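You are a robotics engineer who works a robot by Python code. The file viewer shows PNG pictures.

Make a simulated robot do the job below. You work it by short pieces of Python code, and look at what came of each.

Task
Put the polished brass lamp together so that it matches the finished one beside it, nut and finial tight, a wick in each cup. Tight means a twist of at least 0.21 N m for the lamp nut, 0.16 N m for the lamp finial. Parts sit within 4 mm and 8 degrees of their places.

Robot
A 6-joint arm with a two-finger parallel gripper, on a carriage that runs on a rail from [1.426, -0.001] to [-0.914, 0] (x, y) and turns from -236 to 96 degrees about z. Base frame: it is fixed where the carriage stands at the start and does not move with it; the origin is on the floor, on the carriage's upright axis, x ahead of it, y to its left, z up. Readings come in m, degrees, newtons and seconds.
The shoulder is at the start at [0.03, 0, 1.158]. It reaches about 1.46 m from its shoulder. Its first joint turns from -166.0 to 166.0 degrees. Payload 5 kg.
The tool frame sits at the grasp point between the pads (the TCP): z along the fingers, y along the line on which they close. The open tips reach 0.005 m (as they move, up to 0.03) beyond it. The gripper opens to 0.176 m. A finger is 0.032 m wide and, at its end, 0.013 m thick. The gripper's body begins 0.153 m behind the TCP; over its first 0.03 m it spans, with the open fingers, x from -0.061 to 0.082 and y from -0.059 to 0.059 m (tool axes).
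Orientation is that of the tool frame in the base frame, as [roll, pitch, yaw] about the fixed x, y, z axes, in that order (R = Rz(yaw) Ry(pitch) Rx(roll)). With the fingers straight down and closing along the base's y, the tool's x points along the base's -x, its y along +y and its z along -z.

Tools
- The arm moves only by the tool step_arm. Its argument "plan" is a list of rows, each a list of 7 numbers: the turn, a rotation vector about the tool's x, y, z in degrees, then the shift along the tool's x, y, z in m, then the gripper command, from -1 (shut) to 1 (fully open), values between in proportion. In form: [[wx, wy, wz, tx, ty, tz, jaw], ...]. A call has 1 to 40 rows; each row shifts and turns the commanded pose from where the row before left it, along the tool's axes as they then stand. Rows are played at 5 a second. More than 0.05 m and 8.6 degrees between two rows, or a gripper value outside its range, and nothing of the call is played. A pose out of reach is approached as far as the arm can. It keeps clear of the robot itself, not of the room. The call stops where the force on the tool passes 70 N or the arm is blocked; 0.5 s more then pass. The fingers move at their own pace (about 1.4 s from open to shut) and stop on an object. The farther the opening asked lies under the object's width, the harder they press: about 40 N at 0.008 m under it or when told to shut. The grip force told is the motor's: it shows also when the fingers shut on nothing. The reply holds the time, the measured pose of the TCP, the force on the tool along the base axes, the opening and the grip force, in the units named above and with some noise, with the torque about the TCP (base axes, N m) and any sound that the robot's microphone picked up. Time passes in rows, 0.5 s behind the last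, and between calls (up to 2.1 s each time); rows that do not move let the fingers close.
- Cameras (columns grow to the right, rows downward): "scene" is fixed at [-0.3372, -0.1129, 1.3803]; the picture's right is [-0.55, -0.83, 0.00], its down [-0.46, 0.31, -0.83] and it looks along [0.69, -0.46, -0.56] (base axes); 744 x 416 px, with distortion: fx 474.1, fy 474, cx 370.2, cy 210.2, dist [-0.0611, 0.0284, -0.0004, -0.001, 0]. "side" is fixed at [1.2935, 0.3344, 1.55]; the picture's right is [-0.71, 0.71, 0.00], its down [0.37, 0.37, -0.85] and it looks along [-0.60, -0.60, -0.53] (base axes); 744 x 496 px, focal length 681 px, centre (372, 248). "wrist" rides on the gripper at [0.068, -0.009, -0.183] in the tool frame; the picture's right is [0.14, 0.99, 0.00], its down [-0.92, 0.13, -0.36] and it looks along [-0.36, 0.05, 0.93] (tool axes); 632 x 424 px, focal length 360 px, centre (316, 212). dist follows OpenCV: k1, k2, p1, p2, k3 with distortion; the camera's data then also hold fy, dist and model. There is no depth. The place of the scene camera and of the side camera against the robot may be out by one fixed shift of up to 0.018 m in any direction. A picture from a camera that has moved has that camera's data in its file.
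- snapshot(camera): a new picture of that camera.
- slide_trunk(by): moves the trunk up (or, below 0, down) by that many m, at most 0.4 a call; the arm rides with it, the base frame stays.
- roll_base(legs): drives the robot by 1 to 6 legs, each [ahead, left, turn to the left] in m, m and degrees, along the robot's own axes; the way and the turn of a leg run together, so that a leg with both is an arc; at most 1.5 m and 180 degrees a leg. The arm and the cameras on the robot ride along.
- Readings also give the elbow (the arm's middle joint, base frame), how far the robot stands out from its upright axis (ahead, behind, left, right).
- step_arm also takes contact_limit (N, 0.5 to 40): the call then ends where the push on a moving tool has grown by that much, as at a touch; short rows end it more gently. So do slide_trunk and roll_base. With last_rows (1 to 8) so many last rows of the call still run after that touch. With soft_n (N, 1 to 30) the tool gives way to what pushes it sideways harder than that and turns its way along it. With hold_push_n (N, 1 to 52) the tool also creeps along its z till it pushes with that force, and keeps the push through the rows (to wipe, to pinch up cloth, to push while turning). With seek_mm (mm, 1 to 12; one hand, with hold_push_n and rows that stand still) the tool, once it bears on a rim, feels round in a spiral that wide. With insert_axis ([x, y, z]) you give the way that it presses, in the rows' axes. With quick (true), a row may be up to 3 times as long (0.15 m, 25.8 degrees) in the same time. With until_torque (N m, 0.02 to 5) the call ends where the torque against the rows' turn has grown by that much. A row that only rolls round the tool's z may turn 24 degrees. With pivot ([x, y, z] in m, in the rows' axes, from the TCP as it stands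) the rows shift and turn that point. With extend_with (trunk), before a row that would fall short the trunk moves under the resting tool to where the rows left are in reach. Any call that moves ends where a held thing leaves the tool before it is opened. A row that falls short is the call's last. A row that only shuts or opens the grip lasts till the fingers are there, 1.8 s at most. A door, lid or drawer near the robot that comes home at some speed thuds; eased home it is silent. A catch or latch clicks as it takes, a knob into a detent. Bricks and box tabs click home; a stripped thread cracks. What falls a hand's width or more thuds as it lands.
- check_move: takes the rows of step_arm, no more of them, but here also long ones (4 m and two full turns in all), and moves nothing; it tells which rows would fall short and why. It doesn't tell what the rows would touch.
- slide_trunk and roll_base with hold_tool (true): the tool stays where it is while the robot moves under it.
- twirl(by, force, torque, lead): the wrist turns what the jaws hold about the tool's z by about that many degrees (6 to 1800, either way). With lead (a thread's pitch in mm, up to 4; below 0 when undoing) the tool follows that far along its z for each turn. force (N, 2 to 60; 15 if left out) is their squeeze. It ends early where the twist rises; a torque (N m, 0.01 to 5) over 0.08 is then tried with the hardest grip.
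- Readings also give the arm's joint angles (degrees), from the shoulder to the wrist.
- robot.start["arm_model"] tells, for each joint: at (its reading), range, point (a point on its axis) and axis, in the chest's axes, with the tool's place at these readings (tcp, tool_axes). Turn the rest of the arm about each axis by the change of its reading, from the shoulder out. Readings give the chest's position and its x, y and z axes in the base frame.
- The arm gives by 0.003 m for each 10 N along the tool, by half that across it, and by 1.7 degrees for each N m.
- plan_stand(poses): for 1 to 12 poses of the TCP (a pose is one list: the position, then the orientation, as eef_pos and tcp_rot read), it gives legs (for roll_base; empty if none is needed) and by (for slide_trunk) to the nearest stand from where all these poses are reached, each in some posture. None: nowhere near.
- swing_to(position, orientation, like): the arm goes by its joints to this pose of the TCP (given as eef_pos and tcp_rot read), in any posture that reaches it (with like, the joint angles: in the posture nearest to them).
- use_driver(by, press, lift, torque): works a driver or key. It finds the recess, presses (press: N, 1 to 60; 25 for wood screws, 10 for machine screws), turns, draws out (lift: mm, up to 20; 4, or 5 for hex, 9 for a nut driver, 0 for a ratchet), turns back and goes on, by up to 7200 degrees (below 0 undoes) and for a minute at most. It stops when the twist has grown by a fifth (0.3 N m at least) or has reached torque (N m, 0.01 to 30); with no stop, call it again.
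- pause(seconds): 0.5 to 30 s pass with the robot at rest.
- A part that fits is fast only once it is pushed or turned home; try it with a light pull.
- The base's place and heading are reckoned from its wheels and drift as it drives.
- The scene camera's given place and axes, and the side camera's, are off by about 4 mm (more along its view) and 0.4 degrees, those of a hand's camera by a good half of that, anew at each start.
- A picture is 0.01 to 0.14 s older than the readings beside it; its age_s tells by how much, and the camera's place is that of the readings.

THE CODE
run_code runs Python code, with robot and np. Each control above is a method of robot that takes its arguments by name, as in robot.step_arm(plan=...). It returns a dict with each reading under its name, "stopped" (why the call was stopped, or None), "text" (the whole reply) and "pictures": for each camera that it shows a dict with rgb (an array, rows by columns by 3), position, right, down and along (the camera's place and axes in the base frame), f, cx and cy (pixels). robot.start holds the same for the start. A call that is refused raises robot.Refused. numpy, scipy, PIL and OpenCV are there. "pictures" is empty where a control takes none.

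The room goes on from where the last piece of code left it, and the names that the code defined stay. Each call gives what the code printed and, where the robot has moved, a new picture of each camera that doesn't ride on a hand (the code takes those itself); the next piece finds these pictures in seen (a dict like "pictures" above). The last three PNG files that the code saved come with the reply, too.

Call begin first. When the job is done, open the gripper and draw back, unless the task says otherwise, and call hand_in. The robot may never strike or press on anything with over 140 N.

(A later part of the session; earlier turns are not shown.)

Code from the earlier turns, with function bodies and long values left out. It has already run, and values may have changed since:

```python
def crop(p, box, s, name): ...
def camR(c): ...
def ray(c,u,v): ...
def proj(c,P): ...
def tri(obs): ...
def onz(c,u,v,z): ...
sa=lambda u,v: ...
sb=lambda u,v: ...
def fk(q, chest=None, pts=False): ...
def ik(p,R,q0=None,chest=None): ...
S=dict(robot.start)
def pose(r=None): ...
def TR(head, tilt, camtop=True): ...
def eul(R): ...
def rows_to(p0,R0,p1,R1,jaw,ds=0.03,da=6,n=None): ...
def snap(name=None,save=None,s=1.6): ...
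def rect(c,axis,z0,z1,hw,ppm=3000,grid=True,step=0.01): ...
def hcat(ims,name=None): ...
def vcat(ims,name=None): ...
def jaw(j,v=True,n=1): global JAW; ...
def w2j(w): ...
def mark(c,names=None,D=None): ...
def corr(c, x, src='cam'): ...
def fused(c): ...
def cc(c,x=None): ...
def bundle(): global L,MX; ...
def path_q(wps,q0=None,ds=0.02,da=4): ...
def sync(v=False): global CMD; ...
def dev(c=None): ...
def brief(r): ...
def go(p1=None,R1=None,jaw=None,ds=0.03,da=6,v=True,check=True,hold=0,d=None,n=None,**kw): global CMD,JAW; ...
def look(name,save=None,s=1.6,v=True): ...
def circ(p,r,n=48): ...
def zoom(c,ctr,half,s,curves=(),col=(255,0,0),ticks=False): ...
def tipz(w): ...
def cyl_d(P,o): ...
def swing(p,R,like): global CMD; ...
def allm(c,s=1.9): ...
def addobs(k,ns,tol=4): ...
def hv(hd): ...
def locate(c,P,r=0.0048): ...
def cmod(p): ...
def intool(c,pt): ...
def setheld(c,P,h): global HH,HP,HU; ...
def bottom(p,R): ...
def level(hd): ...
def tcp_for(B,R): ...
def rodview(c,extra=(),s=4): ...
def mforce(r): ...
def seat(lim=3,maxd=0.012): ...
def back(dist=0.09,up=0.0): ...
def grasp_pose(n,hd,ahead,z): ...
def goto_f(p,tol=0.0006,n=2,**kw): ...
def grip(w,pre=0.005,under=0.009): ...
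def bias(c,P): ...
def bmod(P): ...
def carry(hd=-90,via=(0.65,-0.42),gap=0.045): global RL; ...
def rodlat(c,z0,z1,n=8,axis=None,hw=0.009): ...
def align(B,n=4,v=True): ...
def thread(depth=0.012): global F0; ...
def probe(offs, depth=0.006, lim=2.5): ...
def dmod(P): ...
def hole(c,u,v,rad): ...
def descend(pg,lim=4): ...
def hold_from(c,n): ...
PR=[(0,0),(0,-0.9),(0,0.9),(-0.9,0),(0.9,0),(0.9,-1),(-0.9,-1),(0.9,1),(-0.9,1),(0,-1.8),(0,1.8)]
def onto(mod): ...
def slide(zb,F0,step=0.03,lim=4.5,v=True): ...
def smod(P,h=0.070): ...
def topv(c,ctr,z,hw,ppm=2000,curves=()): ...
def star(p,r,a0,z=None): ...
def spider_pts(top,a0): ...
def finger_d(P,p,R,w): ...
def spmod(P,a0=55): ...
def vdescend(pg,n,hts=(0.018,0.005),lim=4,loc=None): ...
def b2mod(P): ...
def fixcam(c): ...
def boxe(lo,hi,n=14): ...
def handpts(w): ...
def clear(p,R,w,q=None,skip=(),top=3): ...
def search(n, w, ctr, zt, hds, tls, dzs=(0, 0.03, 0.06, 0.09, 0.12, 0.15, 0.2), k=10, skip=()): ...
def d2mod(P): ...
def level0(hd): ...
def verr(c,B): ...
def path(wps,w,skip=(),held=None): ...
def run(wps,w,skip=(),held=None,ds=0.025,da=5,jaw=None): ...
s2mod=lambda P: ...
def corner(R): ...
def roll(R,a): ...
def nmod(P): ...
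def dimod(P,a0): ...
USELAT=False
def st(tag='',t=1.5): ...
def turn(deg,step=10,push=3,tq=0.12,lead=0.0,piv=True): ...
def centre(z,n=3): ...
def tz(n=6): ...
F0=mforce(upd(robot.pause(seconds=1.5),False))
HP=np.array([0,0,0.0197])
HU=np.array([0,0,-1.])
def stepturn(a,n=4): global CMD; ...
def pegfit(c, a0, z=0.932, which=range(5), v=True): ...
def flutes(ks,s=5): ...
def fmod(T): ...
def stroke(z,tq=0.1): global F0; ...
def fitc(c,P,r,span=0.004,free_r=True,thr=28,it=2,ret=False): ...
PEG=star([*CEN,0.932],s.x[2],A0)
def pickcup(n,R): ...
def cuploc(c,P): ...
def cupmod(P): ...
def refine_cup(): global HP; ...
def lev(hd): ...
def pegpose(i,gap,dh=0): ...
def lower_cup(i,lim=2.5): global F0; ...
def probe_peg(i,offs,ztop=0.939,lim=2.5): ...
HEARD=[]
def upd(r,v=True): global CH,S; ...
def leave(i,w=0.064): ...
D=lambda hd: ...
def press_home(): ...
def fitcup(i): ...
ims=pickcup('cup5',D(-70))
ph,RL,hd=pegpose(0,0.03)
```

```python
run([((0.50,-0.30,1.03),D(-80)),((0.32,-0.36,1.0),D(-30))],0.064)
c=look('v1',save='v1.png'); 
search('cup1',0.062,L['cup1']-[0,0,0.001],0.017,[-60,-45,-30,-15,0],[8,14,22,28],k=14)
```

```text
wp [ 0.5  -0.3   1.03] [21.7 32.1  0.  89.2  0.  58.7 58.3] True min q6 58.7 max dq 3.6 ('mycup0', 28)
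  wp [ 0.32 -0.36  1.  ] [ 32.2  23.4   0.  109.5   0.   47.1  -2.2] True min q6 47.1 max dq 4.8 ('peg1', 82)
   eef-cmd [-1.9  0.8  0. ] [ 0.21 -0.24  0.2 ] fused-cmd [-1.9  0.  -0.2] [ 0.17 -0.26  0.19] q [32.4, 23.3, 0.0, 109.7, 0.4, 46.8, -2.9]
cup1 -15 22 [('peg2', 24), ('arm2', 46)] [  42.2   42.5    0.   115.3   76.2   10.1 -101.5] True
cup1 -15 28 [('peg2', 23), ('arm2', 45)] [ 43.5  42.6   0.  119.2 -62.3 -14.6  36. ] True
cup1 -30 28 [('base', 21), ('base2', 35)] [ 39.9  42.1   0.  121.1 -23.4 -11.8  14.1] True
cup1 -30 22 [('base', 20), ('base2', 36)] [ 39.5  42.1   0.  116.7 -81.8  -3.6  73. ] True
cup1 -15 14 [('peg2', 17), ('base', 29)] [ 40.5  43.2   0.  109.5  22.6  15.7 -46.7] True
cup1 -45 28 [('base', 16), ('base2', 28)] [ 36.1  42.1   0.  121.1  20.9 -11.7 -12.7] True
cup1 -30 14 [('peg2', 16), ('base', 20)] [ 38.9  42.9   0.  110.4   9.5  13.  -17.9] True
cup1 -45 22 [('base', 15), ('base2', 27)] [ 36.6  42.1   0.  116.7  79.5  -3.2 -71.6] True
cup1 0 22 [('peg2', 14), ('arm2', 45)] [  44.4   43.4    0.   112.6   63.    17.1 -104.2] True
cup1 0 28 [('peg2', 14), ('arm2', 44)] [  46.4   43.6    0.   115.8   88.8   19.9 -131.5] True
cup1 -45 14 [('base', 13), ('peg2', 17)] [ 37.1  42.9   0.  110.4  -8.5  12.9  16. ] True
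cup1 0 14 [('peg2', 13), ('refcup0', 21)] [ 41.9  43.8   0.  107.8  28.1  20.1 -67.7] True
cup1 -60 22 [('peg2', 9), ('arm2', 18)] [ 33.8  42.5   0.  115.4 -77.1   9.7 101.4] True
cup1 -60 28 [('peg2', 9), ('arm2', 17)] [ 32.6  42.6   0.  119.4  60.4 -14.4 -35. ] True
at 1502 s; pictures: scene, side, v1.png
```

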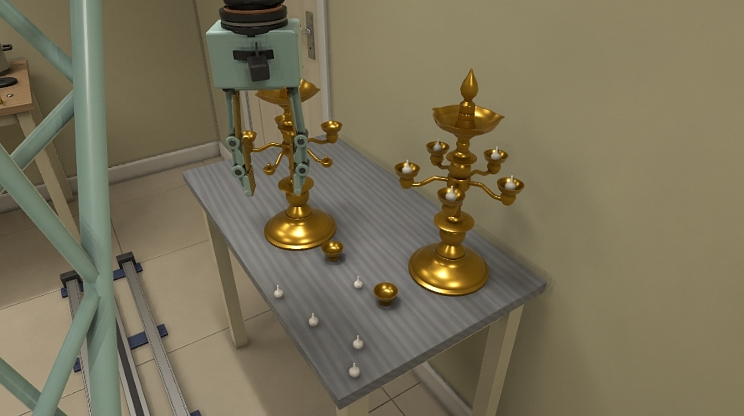

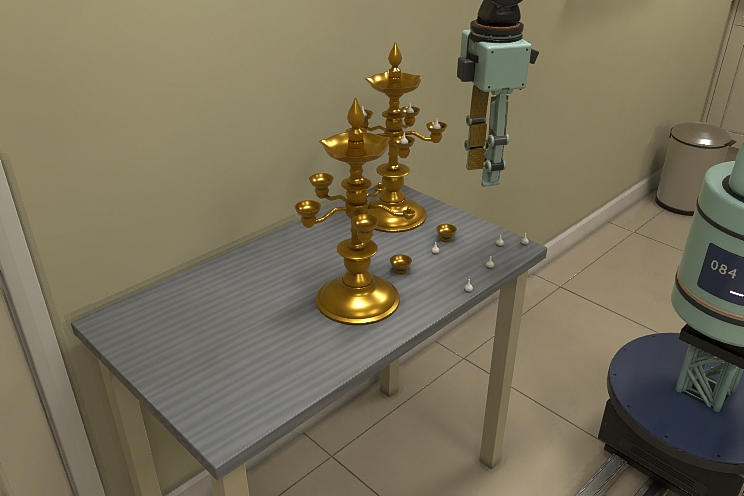

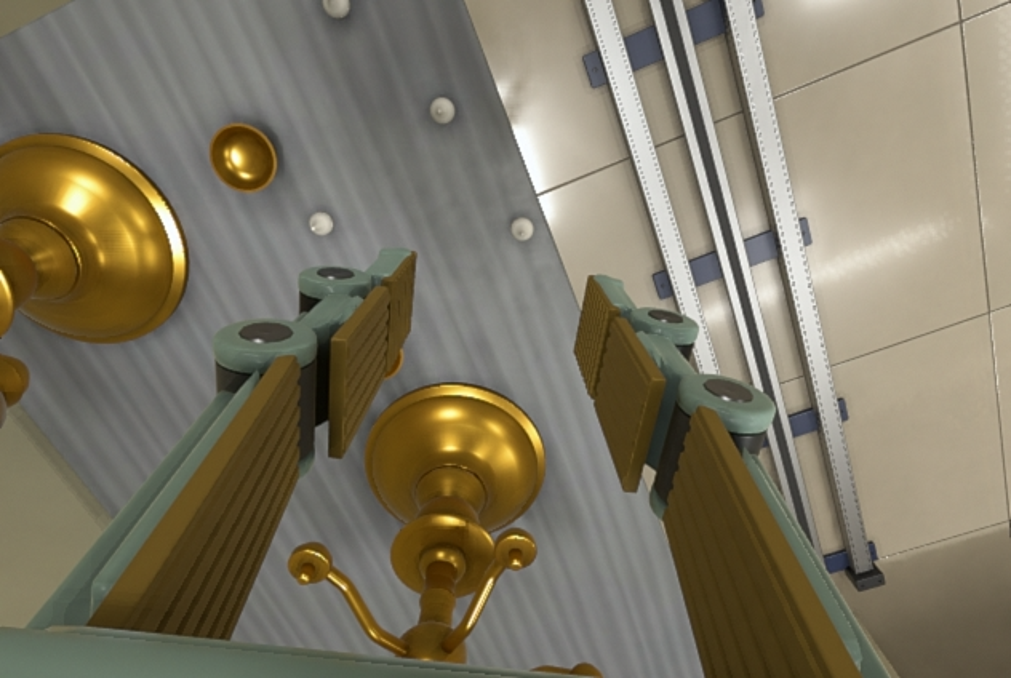

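```python
for hd,tl in [(-15,14),(-15,16),(-20,15),(-10,15)]:
    R=TR(hd,tl,False); pg=L['cup1']-[0,0,0.001]-R[:,2]*0.017
    ph=pg+[0,0,0.05]
    print(hd,tl); print(path([((0.31,-0.45,0.90),R),(ph+0.03*hv(hd+180),R),(ph,R),(pg,R)],0.062,skip=('cup1',)))
```

```text
-15 14
  wp [ 0.31 -0.45  0.9 ] [ 41.6  28.5   0.  118.1  17.1  21.6 -41.8] True min q6 21.6 max dq 7.0 ('refcup0', 70)
  wp [ 0.3553 -0.4901  0.814 ] [ 41.6  38.2   0.  112.5  20.7  17.8 -45.6] True min q6 17.8 max dq 1.3 ('refcup0', 45)
  wp [ 0.3843 -0.4979  0.814 ] [ 40.5  39.6   0.  108.8  17.9  19.8 -41.8] True min q6 18.8 max dq 2.0 ('peg2', 40)
  wp [ 0.3843 -0.4979  0.764 ] [ 40.5  43.2   0.  109.5  22.6  15.7 -46.7] True min q6 15.7 max dq 1.5 ('peg2', 17)
True
-15 16
  wp [ 0.31 -0.45  0.9 ] [ 42.   28.2   0.  119.5  22.2  19.3 -47.2] True min q6 19.3 max dq 8.7 ('refcup0', 70)
  wp [ 0.3547 -0.49    0.8138] [ 42.   37.9   0.  114.   27.8  15.5 -53. ] True min q6 15.5 max dq 1.4 ('refcup0', 45)
  wp [ 0.3837 -0.4978  0.8138] [ 40.9  39.2   0.  110.3  23.8  17.3 -47.9] True min q6 16.4 max dq 2.7 ('peg2', 43)
  wp [ 0.3837 -0.4978  0.7638] [ 40.9  43.    0.  111.   31.1  13.5 -55.5] True min q6 13.5 max dq 2.2 ('peg2', 23)
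True
-20 15
  wp [ 0.31 -0.45  0.9 ] [ 41.2  28.2   0.  119.2  16.4  19.3 -36. ] True min q6 19.3 max dq 6.6 ('refcup0', 71)
  wp [ 0.3559 -0.4872  0.8139] [ 41.   37.8   0.  113.8  20.6  15.3 -40.2] True min q6 15.3 max dq 1.4 ('refcup0', 52)
  wp [ 0.3841 -0.4975  0.8139] [ 40.1  39.2   0.  110.   17.4  17.4 -36.1] True min q6 16.0 max dq 1.4 ('peg2', 41)
  wp [ 0.3841 -0.4975  0.7639] [ 40.1  42.9   0.  110.7  22.8  13.3 -41.8] True min q6 13.3 max dq 1.7 ('peg2', 19)
True
-10 15
  wp [ 0.31 -0.45  0.9 ] [ 42.4  28.6   0.  118.4  21.9  21.8 -52. ] True min q6 21.8 max dq 8.6 ('refcup0', 71)
  wp [ 0.3544 -0.493   0.8139] [ 42.5  38.3   0.  112.6  26.4  18.2 -56.9] True min q6 18.2 max dq 1.3 ('refcup0', 38)
  wp [ 0.3839 -0.4982  0.8139] [ 41.3  39.6   0.  109.1  23.2  19.9 -52.3] True min q6 18.8 max dq 1.6 ('refcup0', 39)
  wp [ 0.3839 -0.4982  0.7639] [ 41.3  43.3   0.  109.7  29.1  16.  -58.5] True min q6 16.0 max dq 1.8 ('peg2', 20)
True
at 1502 s; pictures: none, as the robot has not moved
```

```python
RC=TR(-12,15,False); pg=L['cup1']-[0,0,0.001]-RC[:,2]*0.017; ph=pg+[0,0,0.05]
run([((0.31,-0.45,0.90),RC),(ph+0.03*hv(168),RC),(ph,RC)],0.062,skip=('cup1',),jaw=w2j(0.062),ds=0.02,da=4)
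c=look('c1h',save='v1.png'); P=cuploc(c,L['cup1']); print((P-L['cup1'])*1000)
zoom(c,P,(70,70),4,cupmod(P)).save('z.png')
```

```text
wp [ 0.31 -0.45  0.9 ] [ 42.1  28.5   0.  118.6  21.   21.2 -49. ] True min q6 21.2 max dq 8.3 ('refcup0', 70)
  wp [ 0.3546 -0.4918  0.8139] [ 42.2  38.1   0.  112.8  25.5  17.6 -53.9] True min q6 17.6 max dq 1.3 ('refcup0', 41)
  wp [ 0.3839 -0.4981  0.8139] [ 41.   39.5   0.  109.3  22.3  19.4 -49.3] True min q6 18.5 max dq 2.4 ('peg2', 41)
   eef-cmd [-0.9  0.6 -0.7] [0.3  0.04 0.08] fused-cmd [-0.2  0.5 -0.8] [ 0.29 -0.    0.03] q [41.1, 39.7, 0.0, 109.1, 22.8, 19.5, -49.9]
[-0.2181 -1.15    0.    ]
at 1507 s; pictures: scene, side, v1.png, z.png
```

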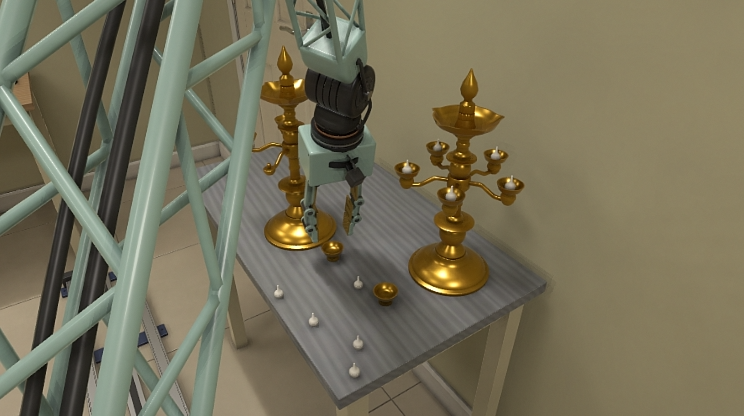

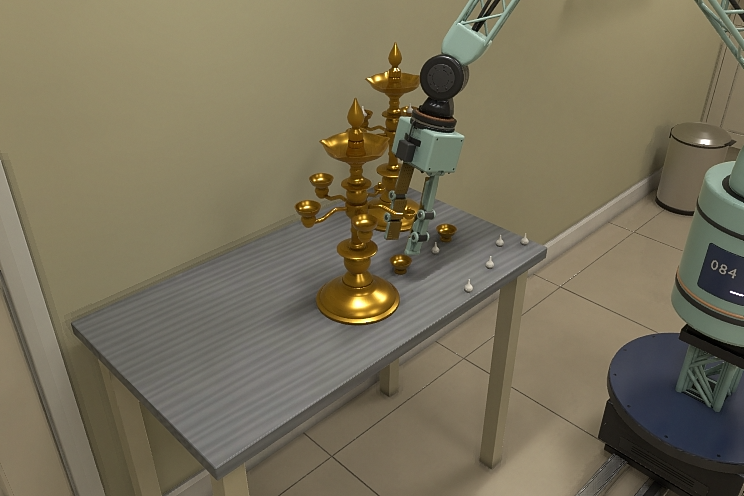

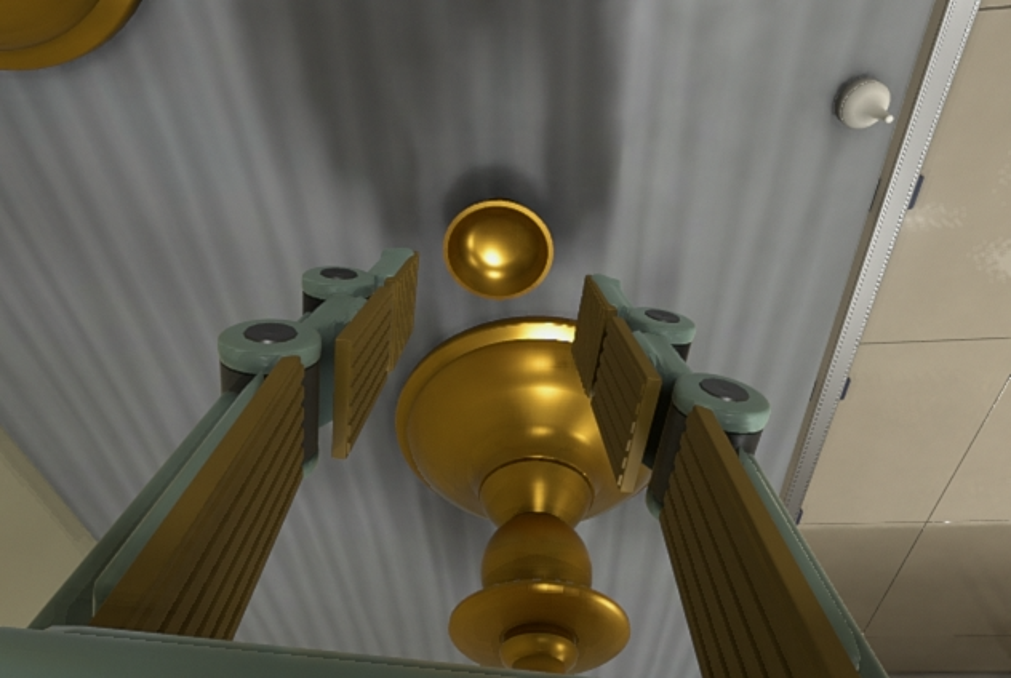

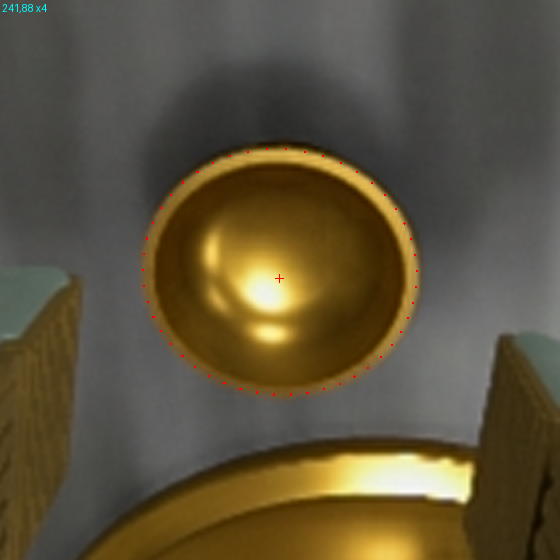

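```python
ims=pickcup('cup1',RC); hcat(ims).save('z.png'); print(HU)
```

```text
cup off [-0.2264 -1.1623  0.    ]
at [0.3107 0.7735 0.4259] 
t 1514.1 p [0.3834, -0.498, 0.7635] rot [179.8, 15.1, 168.0] F [-0.1, 0.1, -0.3] T [0.01, 0.03, 0.0] open 0.0479 grip 39.1 stop None
   > mean force: [0.12, -0.15, 0.03]
   > stops so far: 1, the hardest at 94 N
[-0.     -0.0002  0.0165] 0.029300000000000104
t 1515.8 p [0.3835, -0.4988, 0.7757] rot [179.8, 15.1, 168.0] F [0.1, -0.2, -0.6] T [-0.02, 0.0, -0.01] open 0.0479 grip 39.4 stop None
   > mean force: [0.22, 0.18, -0.99]
   > stops so far: 1, the hardest at 94 N
slip [-0.0553  0.0029  0.    ]
[-0.2604  0.0039 -0.9655]
at 1516 s; pictures: scene, side, z.png
```

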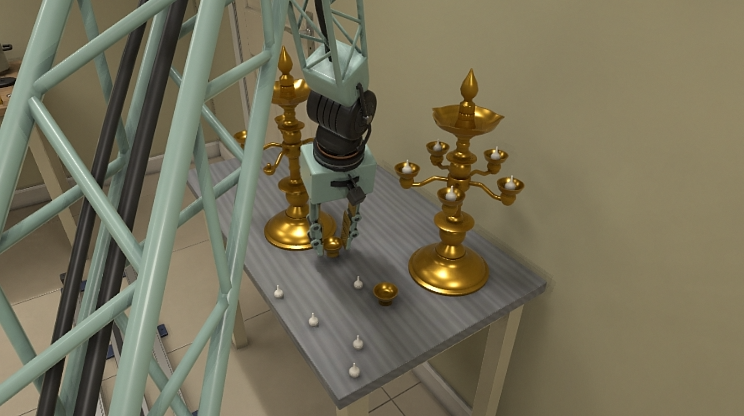

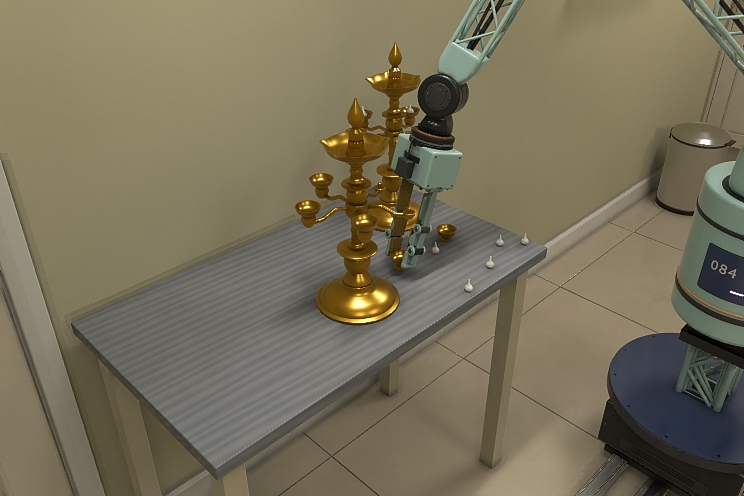

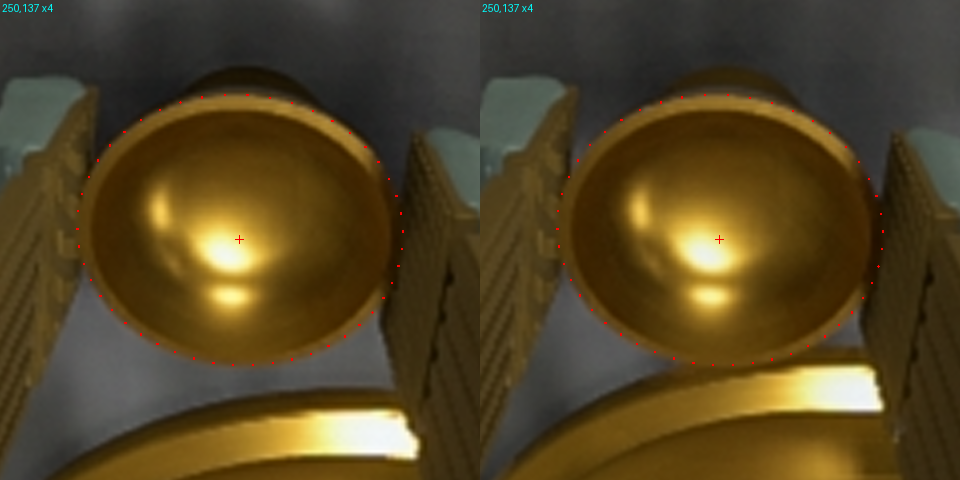

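```python
refine_cup(); sync()
ph,RL,hd=pegpose(2,0.03); print(ph,hd)
R0=CMD[1]
wps=[(CMD[0]+[-0.025,0.008,0.035],R0),((0.33,-0.47,0.88),R0),((0.35,-0.48,1.0),R0),(ph+0.04*hv(hd+180)+[0,0,0.005],RL),(ph,RL)]
print(path(wps,0.048,held=0.024))
```

```text
HP [ 0.     -0.0002  0.0165]
[ 0.4298 -0.522   1.0072] 18.506668074336517
  wp [ 0.3587 -0.4907  0.8114] [ 42.1  38.5   0.  112.6  26.3  17.7 -54.4] True min q6 16.9 max dq 1.4 ('peg2', 30)
  wp [ 0.33 -0.47  0.88] [ 42.4  31.6   0.  115.6  21.9  21.3 -50.1] True min q6 18.2 max dq 1.2 ('refcup0', 46)
  wp [ 0.35 -0.48  1.  ] [ 41.9  25.3   0.  107.7  13.6  34.6 -40.3] True min q6 22.7 max dq 1.6 ('held-peg2', 53)
  wp [ 0.3919 -0.5347  1.0122] [ 45.1  32.2   0.   93.   18.   49.6 -74.6] True min q6 36.2 max dq 5.0 ('held-peg2', 24)
  wp [ 0.4298 -0.522   1.0072] [ 42.6  33.9   0.   90.4  17.5  49.8 -71.7] True min q6 49.7 max dq 1.0 ('held-arm2', 17)
True
at 1516 s; pictures: none, as the robot has not moved
```

```python
run(wps,0.048,held=0.024,ds=0.02,da=4)
c=look('p2',save='v1.png'); P=c['fp']+c['fR']@HP; print('slip',(cuploc(c,P)-P)*1000, 'axis',c['fR']@HU)
zoom(c,PEG[2],(70,70),4,[circ(PEG[2],0.012),PEG[2][None],circ(P,0.0237),circ(bottom(c['fp'],c['fR']),0.012)]).save('z.png')
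```

```text
wp [ 0.3587 -0.4907  0.8114] [ 42.1  38.5   0.  112.6  26.3  17.7 -54.4] True min q6 16.9 max dq 1.4 ('peg2', 30)
  wp [ 0.33 -0.47  0.88] [ 42.4  31.6   0.  115.6  21.9  21.3 -50.1] True min q6 18.2 max dq 1.2 ('refcup0', 46)
  wp [ 0.35 -0.48  1.  ] [ 41.9  25.3   0.  107.7  13.6  34.6 -40.3] True min q6 22.7 max dq 1.6 ('held-peg2', 53)
  wp [ 0.3919 -0.5347  1.0122] [ 45.1  32.2   0.   93.   18.   49.6 -74.6] True min q6 36.2 max dq 5.0 ('held-peg2', 24)
  wp [ 0.4298 -0.522   1.0072] [ 42.6  33.9   0.   90.4  17.5  49.8 -71.7] True min q6 49.7 max dq 1.0 ('held-arm2', 17)
   eef-cmd [ 0.6 -1.5 -2.4] [ 0.1  -0.08 -0.23] fused-cmd [ 0.6 -1.5 -1.8] [ 0.05 -0.12 -0.29] q [42.6, 34.1, 0.0, 90.4, 17.6, 49.5, -71.6]
slip [0. 0. 0.] axis [-0.002  -0.0008  1.    ]
at 1523 s; pictures: scene, side, v1.png, z.png
```

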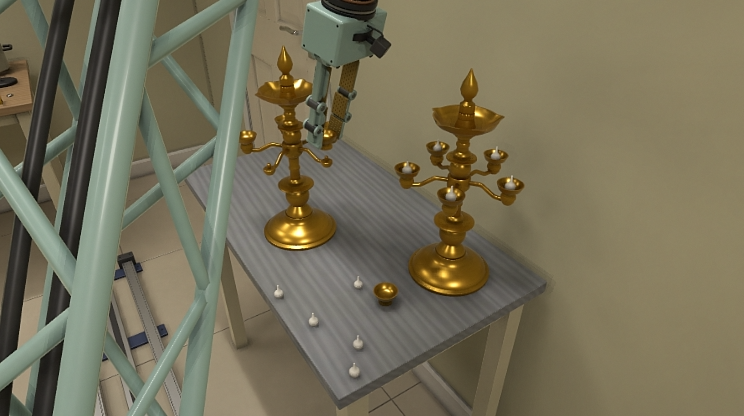

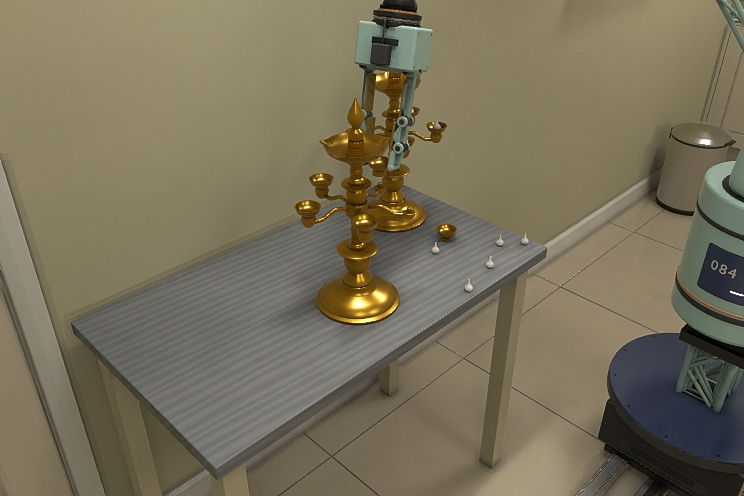

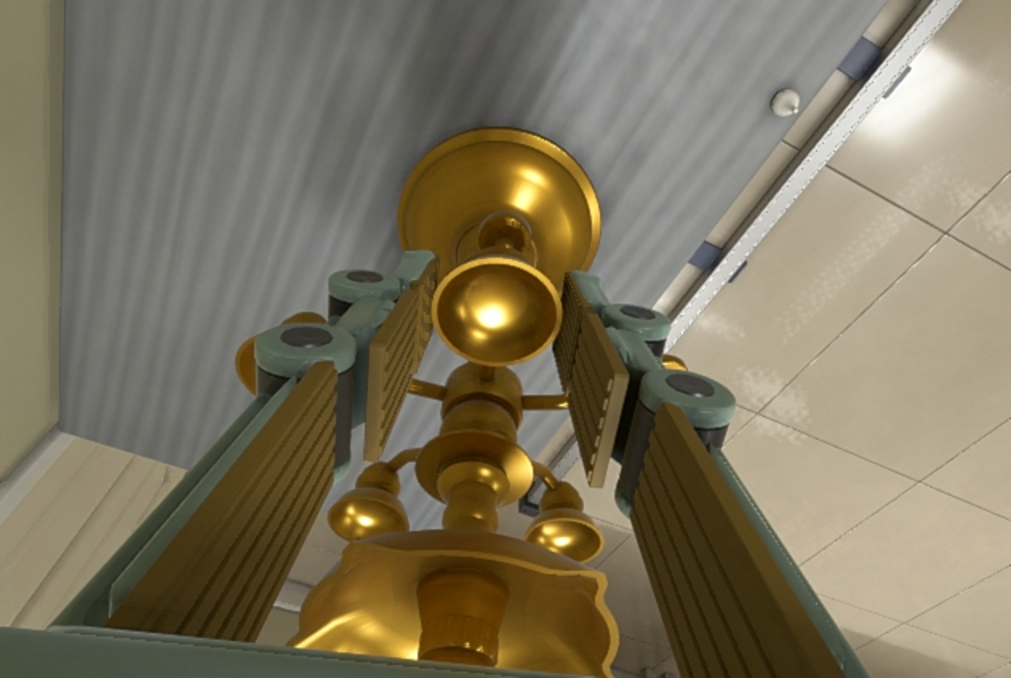

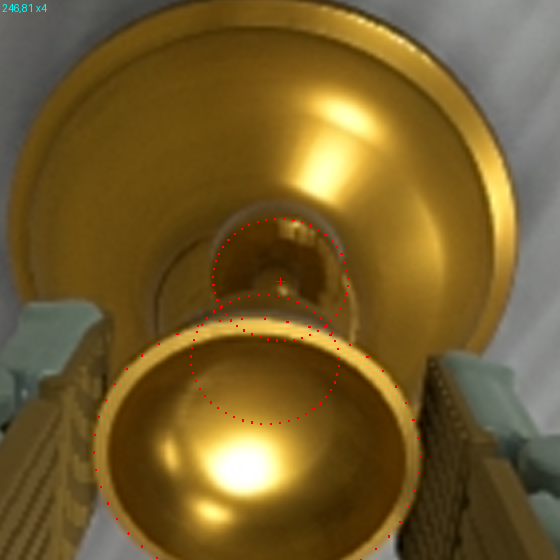

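```python
print(USELAT,PR)
im=fitcup(2); im.save('z.png')
```

```text
False [(0, 0), (0, -0.9), (0, 0.9), (-0.9, 0), (0.9, 0), (0.9, -1), (-0.9, -1), (0.9, 1), (-0.9, 1), (0, -1.8), (0, 1.8)]
  align err [-0.09 -0.72 -1.86]
  align err [ 0.74 -0.34 -0.23]
  align err [-0.65  0.01  0.19]
touch b [ 0.4334 -0.5202  0.9401] cmdz 0.9853 F [-0.79 -0.88  1.14] T [-0.02, 0.05, -0.02] open 0.0479 q7 -72.3
  off [-0.4  0.5  8.1]
  probe (0, 0) at [0.01 0.07 0.63] stopped [0.3, 0.4, -0.4]
  probe (0, -0.9) at [ 0.08 -1.45 -2.22] stopped [-1.0, 1.9, -0.6]
  probe (0, 0.9) at [-0.5   1.83  2.99] stopped [0.0, 0.1, 0.0]
  probe (-0.9, 0) at [-0.75 -1.71 -7.71] free [-0.5, -0.1, -1.1]
   >> ['heard: snap']
home b [ 0.4331 -0.5212  0.9318] cmdz 0.9737 F [0.3  0.22 5.8 ] T [0.14, -0.04, 0.03] open 0.0479 q7 -73.0
heard [(1549.5, 'heard: snap')]
at 1556 s; pictures: scene, side, z.png
```

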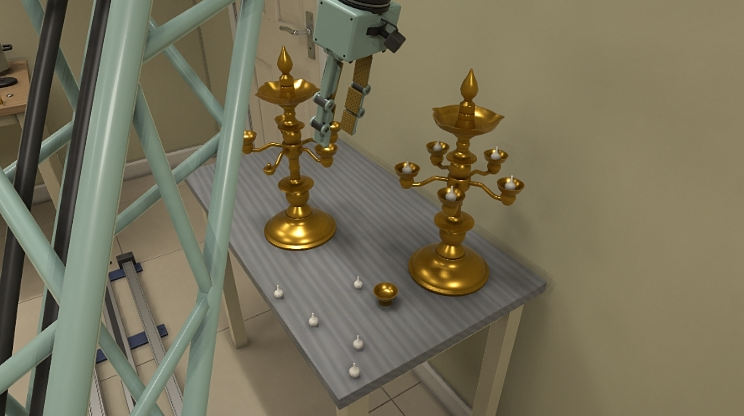

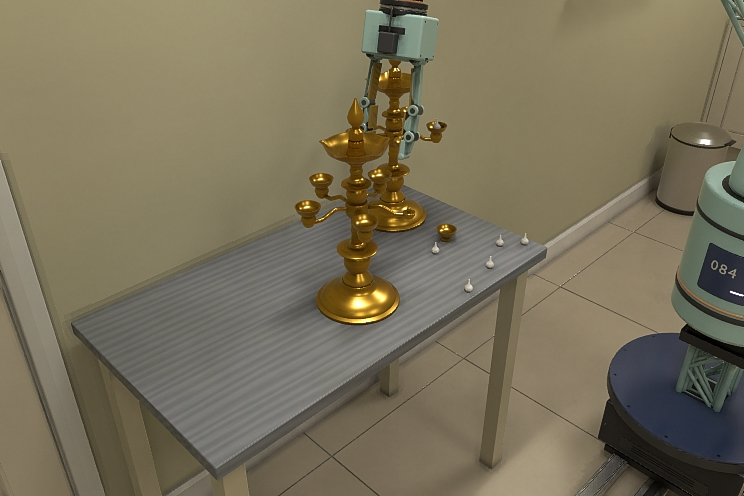

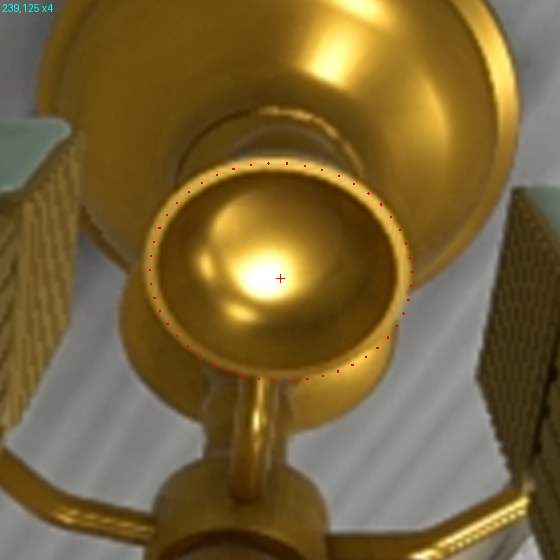

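```python
search('cup4',0.062,L['cup4']-[0,0,0.001],0.017,[-150,-135,-120,-105,-90,-75,-60],[0,6,10,14],k=16)
```

```text
cup4 -120 14 [('wick5', 23), ('refcup0', 30)] [ 41.   40.6   0.  117.4 -36.5  23.5 112.9] True
cup4 -120 10 [('refcup0', 22), ('wick5', 24)] [ 43.   40.4   0.  116.7 -26.   22.7 101. ] True
cup4 -135 14 [('refcup0', 21), ('refd', 61)] [ 40.9  41.5   0.  114.5 -30.5  28.4 121.6] True
cup4 -150 10 [('refcup0', 19), ('refd', 43)] [ 43.1  41.8   0.  112.5 -19.4  30.1 124.1] True
cup4 -150 14 [('refcup0', 19), ('refcup1', 51)] [ 41.2  42.5   0.  111.5 -24.9  33.  130.5] True
cup4 -135 10 [('refcup0', 19), ('refd', 52)] [ 42.8  41.1   0.  114.6 -22.9  26.5 112.9] True
cup4 -150 6 [('refcup0', 18), ('refd', 36)] [ 44.9  41.2   0.  113.4 -12.6  27.5 116.4] True
cup4 -135 6 [('refcup0', 18), ('refd', 41)] [ 44.8  40.8   0.  114.6 -14.2  25.3 103. ] True
cup4 -135 0 [('refcup1', 15), ('refd', 17)] [ 47.8  40.7   0.  114.5  -0.   24.8  87.2] True
cup4 -120 6 [('refcup0', 15), ('wick5', 25)] [ 44.9  40.3   0.  115.9 -15.1  22.9  88.9] True
cup4 -60 10 [('wick5', 13), ('refcup1', 24)] [ 46.7  38.6   0.  122.4 -13.8   9.6  26.8] True
cup4 -60 14 [('wick5', 13), ('refcup1', 34)] [  46.2   38.1    0.   125.4  131.1   -4.4 -117.7] True
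cup4 -150 0 [('refcup1', 12), ('refd', 17)] [ 47.8  40.7   0.  114.5  -0.   24.8 102.2] True
cup4 -105 6 [('wick5', 12), ('refcup0', 21)] [ 45.2  40.    0.  117.1 -14.9  20.6  73.6] True
cup4 -60 6 [('wick5', 12), ('refcup1', 16)] [ 47.2  39.2   0.  119.3  -4.9  15.7  17.5] True
cup4 -120 0 [('refcup0', 11), ('refd', 18)] [ 47.8  40.7   0.  114.5  -0.   24.8  72.2] True
at 1556 s; pictures: none, as the robot has not moved
```

```python
RC=TR(-122,14,False); pg=L['cup4']-[0,0,0.001]-RC[:,2]*0.017; ph=pg+[0,0,0.05]
wps=[((0.36,-0.48,1.03),CMD[1]),((0.28,-0.40,1.0),D(-40)),((0.26,-0.42,0.93),D(-110)),((0.25,-0.45,0.86),RC),(ph+0.03*hv(58),RC),(ph,RC)]
ok=path(wps+[(pg,RC)],0.064,skip=('cup4',)); print(ok)
if ok:
    run(wps,0.064,skip=('cup4',),jaw=w2j(0.062),ds=0.02,da=5)
    c=look('c4h',save='v1.png'); P=cuploc(c,L['cup4']); print((P-L['cup4'])*1000)
    zoom(c,P,(70,70),4,cupmod(P)).save('z.png')
```

```text
wp [ 0.36 -0.48  1.03] [ 43.9  26.8   0.  100.7  18.9  47.1 -74.4] True min q6 47.1 max dq 1.9 ('mycup2', 32)
  wp [ 0.28 -0.4   1.  ] [ 36.9  22.7   0.  110.8   0.   46.5   3.1] True min q6 43.8 max dq 5.4 ('mycup2', 46)
  wp [ 0.26 -0.42  0.93] [ 39.4  26.7   0.  114.6   0.   38.7  70.6] True min q6 38.7 max dq 3.8 ('mycup2', 112)
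  wp [ 0.25 -0.45  0.86] [ 35.   32.5   0.  117.1 -26.7  32.5 109.9] True min q6 32.5 max dq 7.1 ('wick5', 82)
  wp [ 0.2339 -0.4876  0.814 ] [ 38.4  36.5   0.  116.9 -30.4  28.4 110.7] True min q6 28.4 max dq 0.9 ('wick5', 33)
  wp [ 0.218 -0.513  0.814] [ 40.9  36.7   0.  116.4 -30.5  28.1 108.2] True min q6 28.1 max dq 0.9 ('refcup0', 29)
  wp [ 0.218 -0.513  0.764] [ 40.9  40.7   0.  117.  -35.7  24.2 114. ] True min q6 24.2 max dq 1.5 ('wick5', 23)
True
  wp [ 0.36 -0.48  1.03] [ 43.9  26.8   0.  100.7  18.9  47.1 -74.4] True min q6 47.1 max dq 1.9 ('mycup2', 32)
  wp [ 0.28 -0.4   1.  ] [ 36.9  22.7   0.  110.8   0.   46.5   3.1] True min q6 43.8 max dq 5.4 ('mycup2', 46)
  wp [ 0.26 -0.42  0.93] [ 39.4  26.7   0.  114.6   0.   38.7  70.6] True min q6 38.7 max dq 3.8 ('mycup2', 112)
  wp [ 0.25 -0.45  0.86] [ 35.   32.5   0.  117.1 -26.7  32.5 109.9] True min q6 32.5 max dq 7.1 ('wick5', 82)
  wp [ 0.2339 -0.4876  0.814 ] [ 38.4  36.5   0.  116.9 -30.4  28.4 110.7] True min q6 28.4 max dq 0.9 ('wick5', 33)
  wp [ 0.218 -0.513  0.814] [ 40.9  36.7   0.  116.4 -30.5  28.1 108.2] True min q6 28.1 max dq 0.9 ('refcup0', 29)
   eef-cmd [-4.  -2.  -0.1] [0.05 0.08 0.18] fused-cmd [-3.2 -2.3  0.5] [0.04 0.07 0.1 ] q [41.2, 36.7, 0.0, 116.4, -30.6, 28.1, 107.8]
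[ 0.5487 -1.2549  0.    ]
at 1567 s; pictures: scene, side, v1.png, z.png
```

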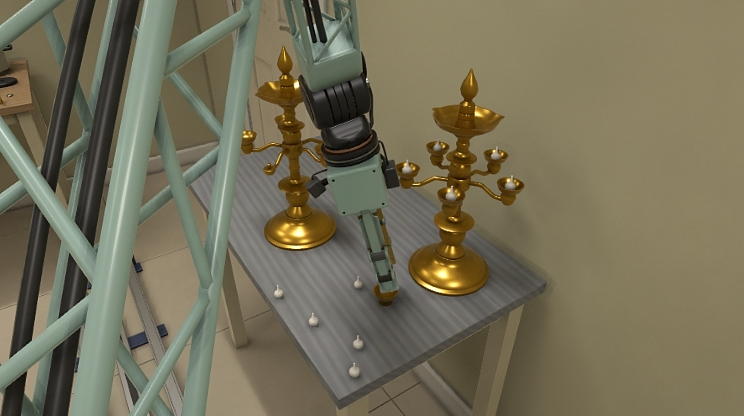

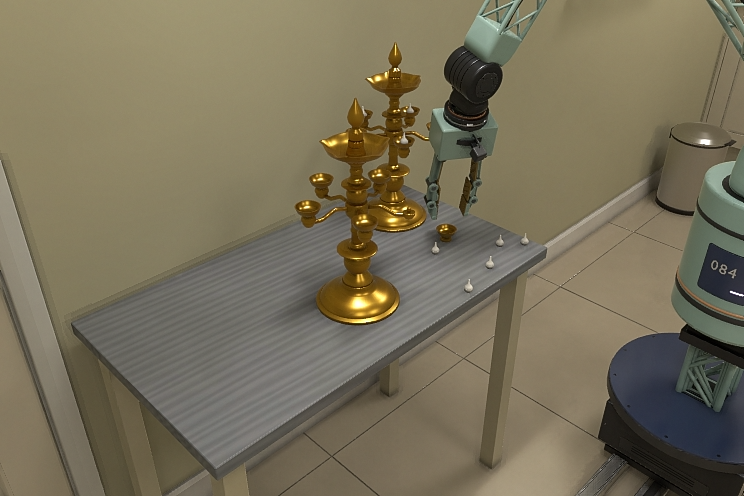

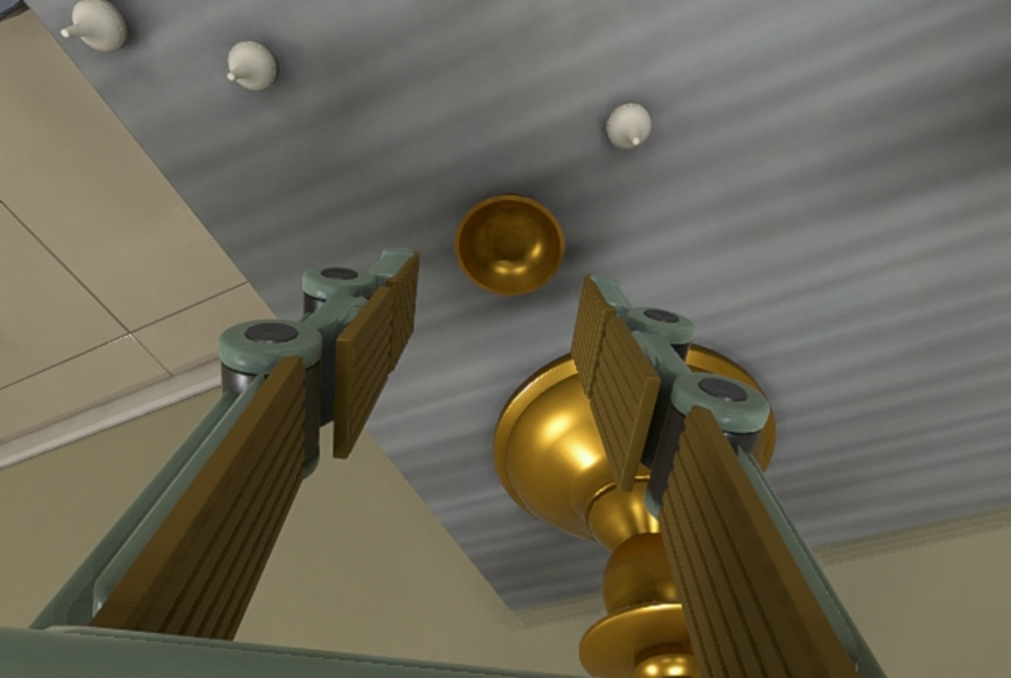

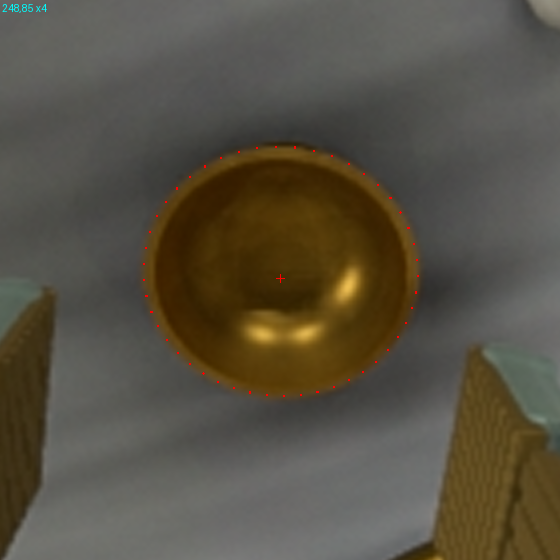

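```python
ims=pickcup('cup4',RC); hcat(ims).save('z.png'); print(HU)
```

```text
cup off [ 0.5768 -1.2452  0.    ]
at [-0.4328  0.0895  0.7267] 
t 1575.1 p [0.2186, -0.5147, 0.7633] rot [-180.0, 14.2, 58.1] F [0.4, 0.1, -0.2] T [-0.02, -0.06, -0.02] open 0.0486 grip 39.0 stop None
   > mean force: [0.15, -0.09, 0.02]
   > stops so far: 1, the hardest at 94 N
[ 0.0005 -0.0001  0.0157] 0.029300000000000104
t 1576.8 p [0.2192, -0.5139, 0.7774] rot [-179.9, 14.2, 58.1] F [0.9, 0.3, -1.8] T [0.03, -0.03, 0.05] open 0.0486 grip 39.1 stop None
   > mean force: [-0.34, -0.15, -1.05]
   > stops so far: 1, the hardest at 94 N
slip [-0.0024 -0.0347  0.    ]
[-0.2442  0.0002 -0.9697]
at 1577 s; pictures: scene, side, z.png
```

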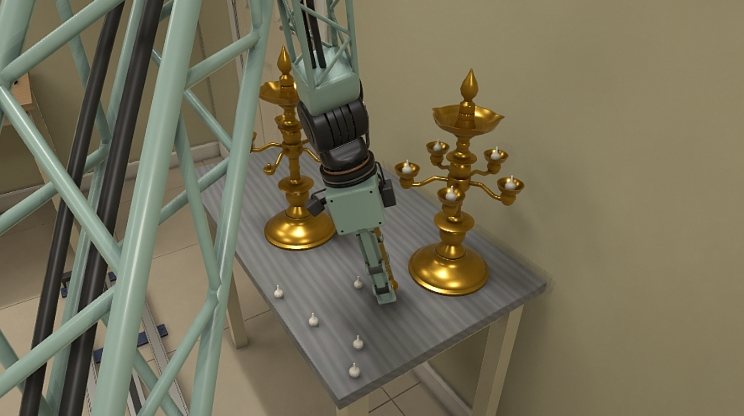

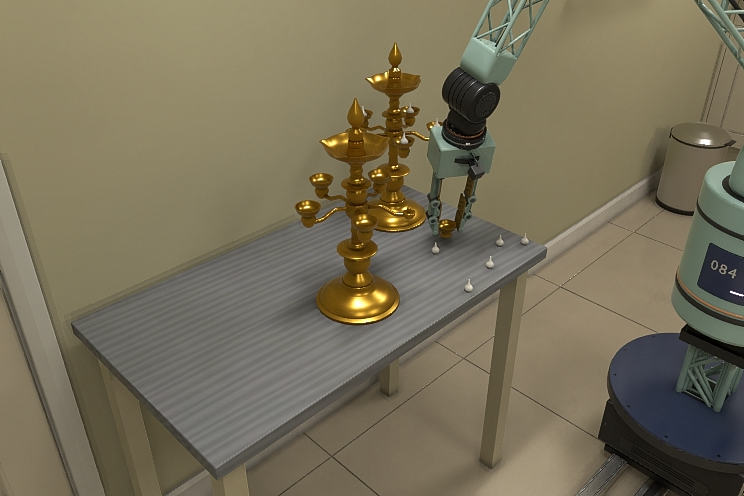

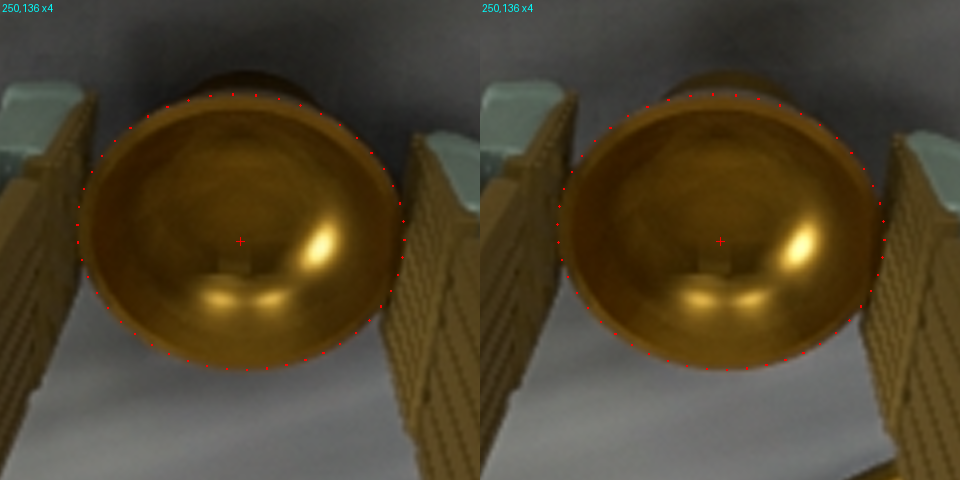

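```python
refine_cup(); sync()
ph,RL,hd=pegpose(1,0.03); print(ph,hd)
R0=CMD[1]
wps=[(CMD[0]+[0.005,0.015,0.04],R0),((0.26,-0.44,0.88),R0),((0.34,-0.36,0.99),lev(-80)),(ph+0.04*hv(hd+180)+[0,0,0.005],RL),(ph,RL)]
run(wps,0.048,held=0.024,ds=0.02,da=4)
c=look('p1',save='v1.png'); P=c['fp']+c['fR']@HP; print('slip',(cuploc(c,P)-P)*1000, 'axis',c['fR']@HU)
zoom(c,PEG[1],(70,70),4,[circ(PEG[1],0.012),PEG[1][None],circ(P,0.0237),circ(bottom(c['fp'],c['fR']),0.012)]).save('z.png')
```

```text
HP [ 0.0005 -0.0001  0.0157]
[ 0.4666 -0.4079  1.0067] -53.49333192566348
  wp [ 0.2243 -0.4991  0.817 ] [ 39.6  36.3   0.  116.9 -30.6  28.4 109.5] True min q6 26.3 max dq 1.5 ('wick5', 28)
  wp [ 0.26 -0.44  0.88] [ 33.7  31.2   0.  116.1 -25.3  34.9 109.3] True min q6 29.3 max dq 1.0 ('held-wick5', 38)
  wp [ 0.34 -0.36  0.99] [ 25.8  22.2   0.  114.8 -19.6  36.2  69.4] True min q6 34.9 max dq 4.0 ('peg1', 82)
  wp [ 0.4428 -0.3757  1.0117] [ 25.6  26.3   0.  104.  -10.8  37.6  35.7] True min q6 36.2 max dq 4.4 ('held-peg1', 25)
  wp [ 0.4666 -0.4079  1.0067] [27.1 29.1  0.  99.4 -9.9 39.1 33.5] True min q6 38.1 max dq 1.6 ('held-arm1', 17)
   eef-cmd [-0.5  0.7 -1. ] [-0.12  0.05  0.17] fused-cmd [-0.1  0.6 -1. ] [-0.12  0.05  0.13] q [27.0, 29.3, 0.0, 99.4, -10.2, 39.0, 33.6]
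slip [0. 0. 0.] axis [0.0008 0.002  1.    ]
at 1585 s; pictures: scene, side, v1.png, z.png
```

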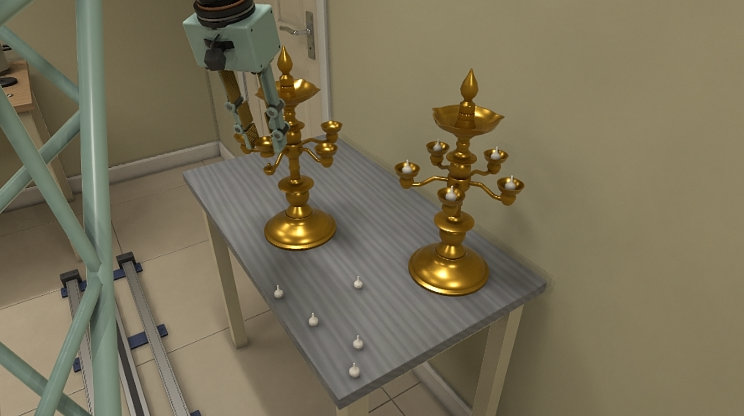

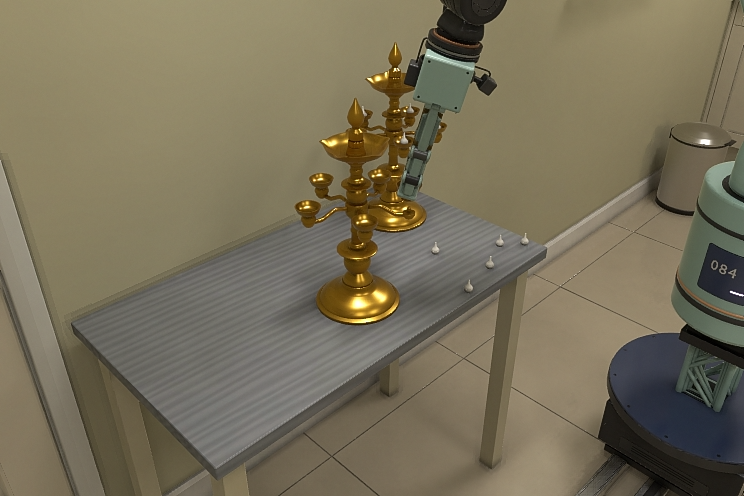

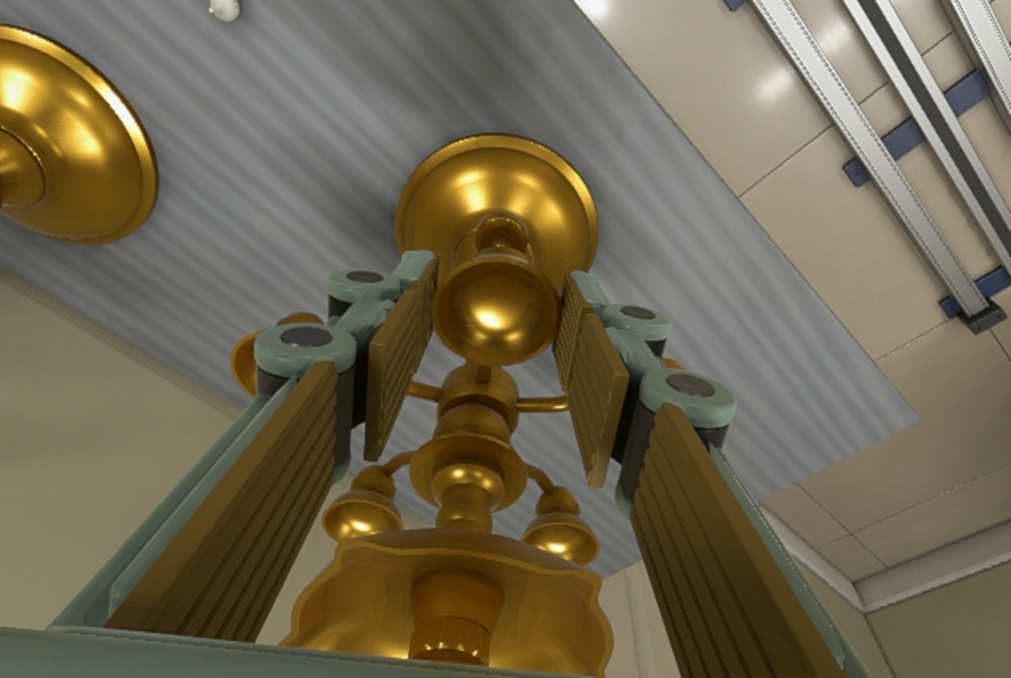

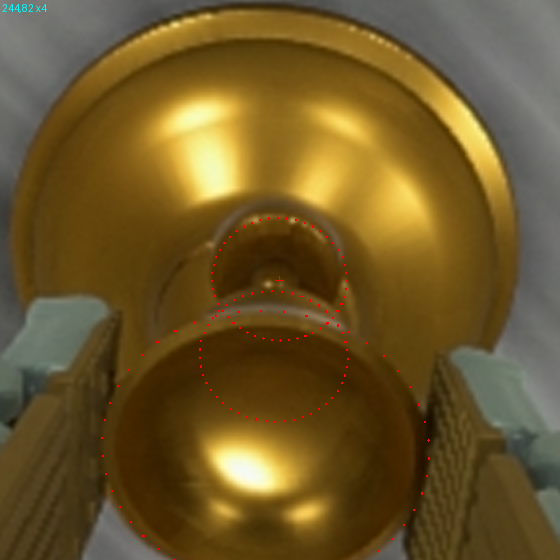

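```python
im=fitcup(1); im.save('z.png')
```

```text
align err [-0.23  0.03 -1.37]
  align err [ 0.14 -0.58  0.75]
  align err [ 0.49  0.62 -0.7 ]
touch b [ 0.4677 -0.4105  0.9406] cmdz 0.9856 F [0.12 0.33 0.02] T [0.01, 0.01, 0.01] open 0.0486 q7 34.1
  off [-0.8  0.1  8.6]
  probe (0, 0) at [ 0.69 -0.51  2.31] stopped [-0.3, 1.0, 0.6]
  probe (0, -0.9) at [ 1.54 -1.12  2.71] stopped [0.1, -1.0, 0.1]
  probe (0, 0.9) at [-1.37  0.64  0.92] stopped [0.0, -1.8, 0.6]
  probe (-0.9, 0) at [-1.91  1.65 -4.65] free [1.4, -1.2, -2.6]
   >> ['heard: snap']
home b [ 0.4669 -0.4087  0.9318] cmdz 0.9755 F [ 1.02 -1.94  3.45] T [0.03, -0.08, -0.04] open 0.0486 q7 34.5
heard [(1611.3, 'heard: snap')]
at 1618 s; pictures: scene, side, z.png
```

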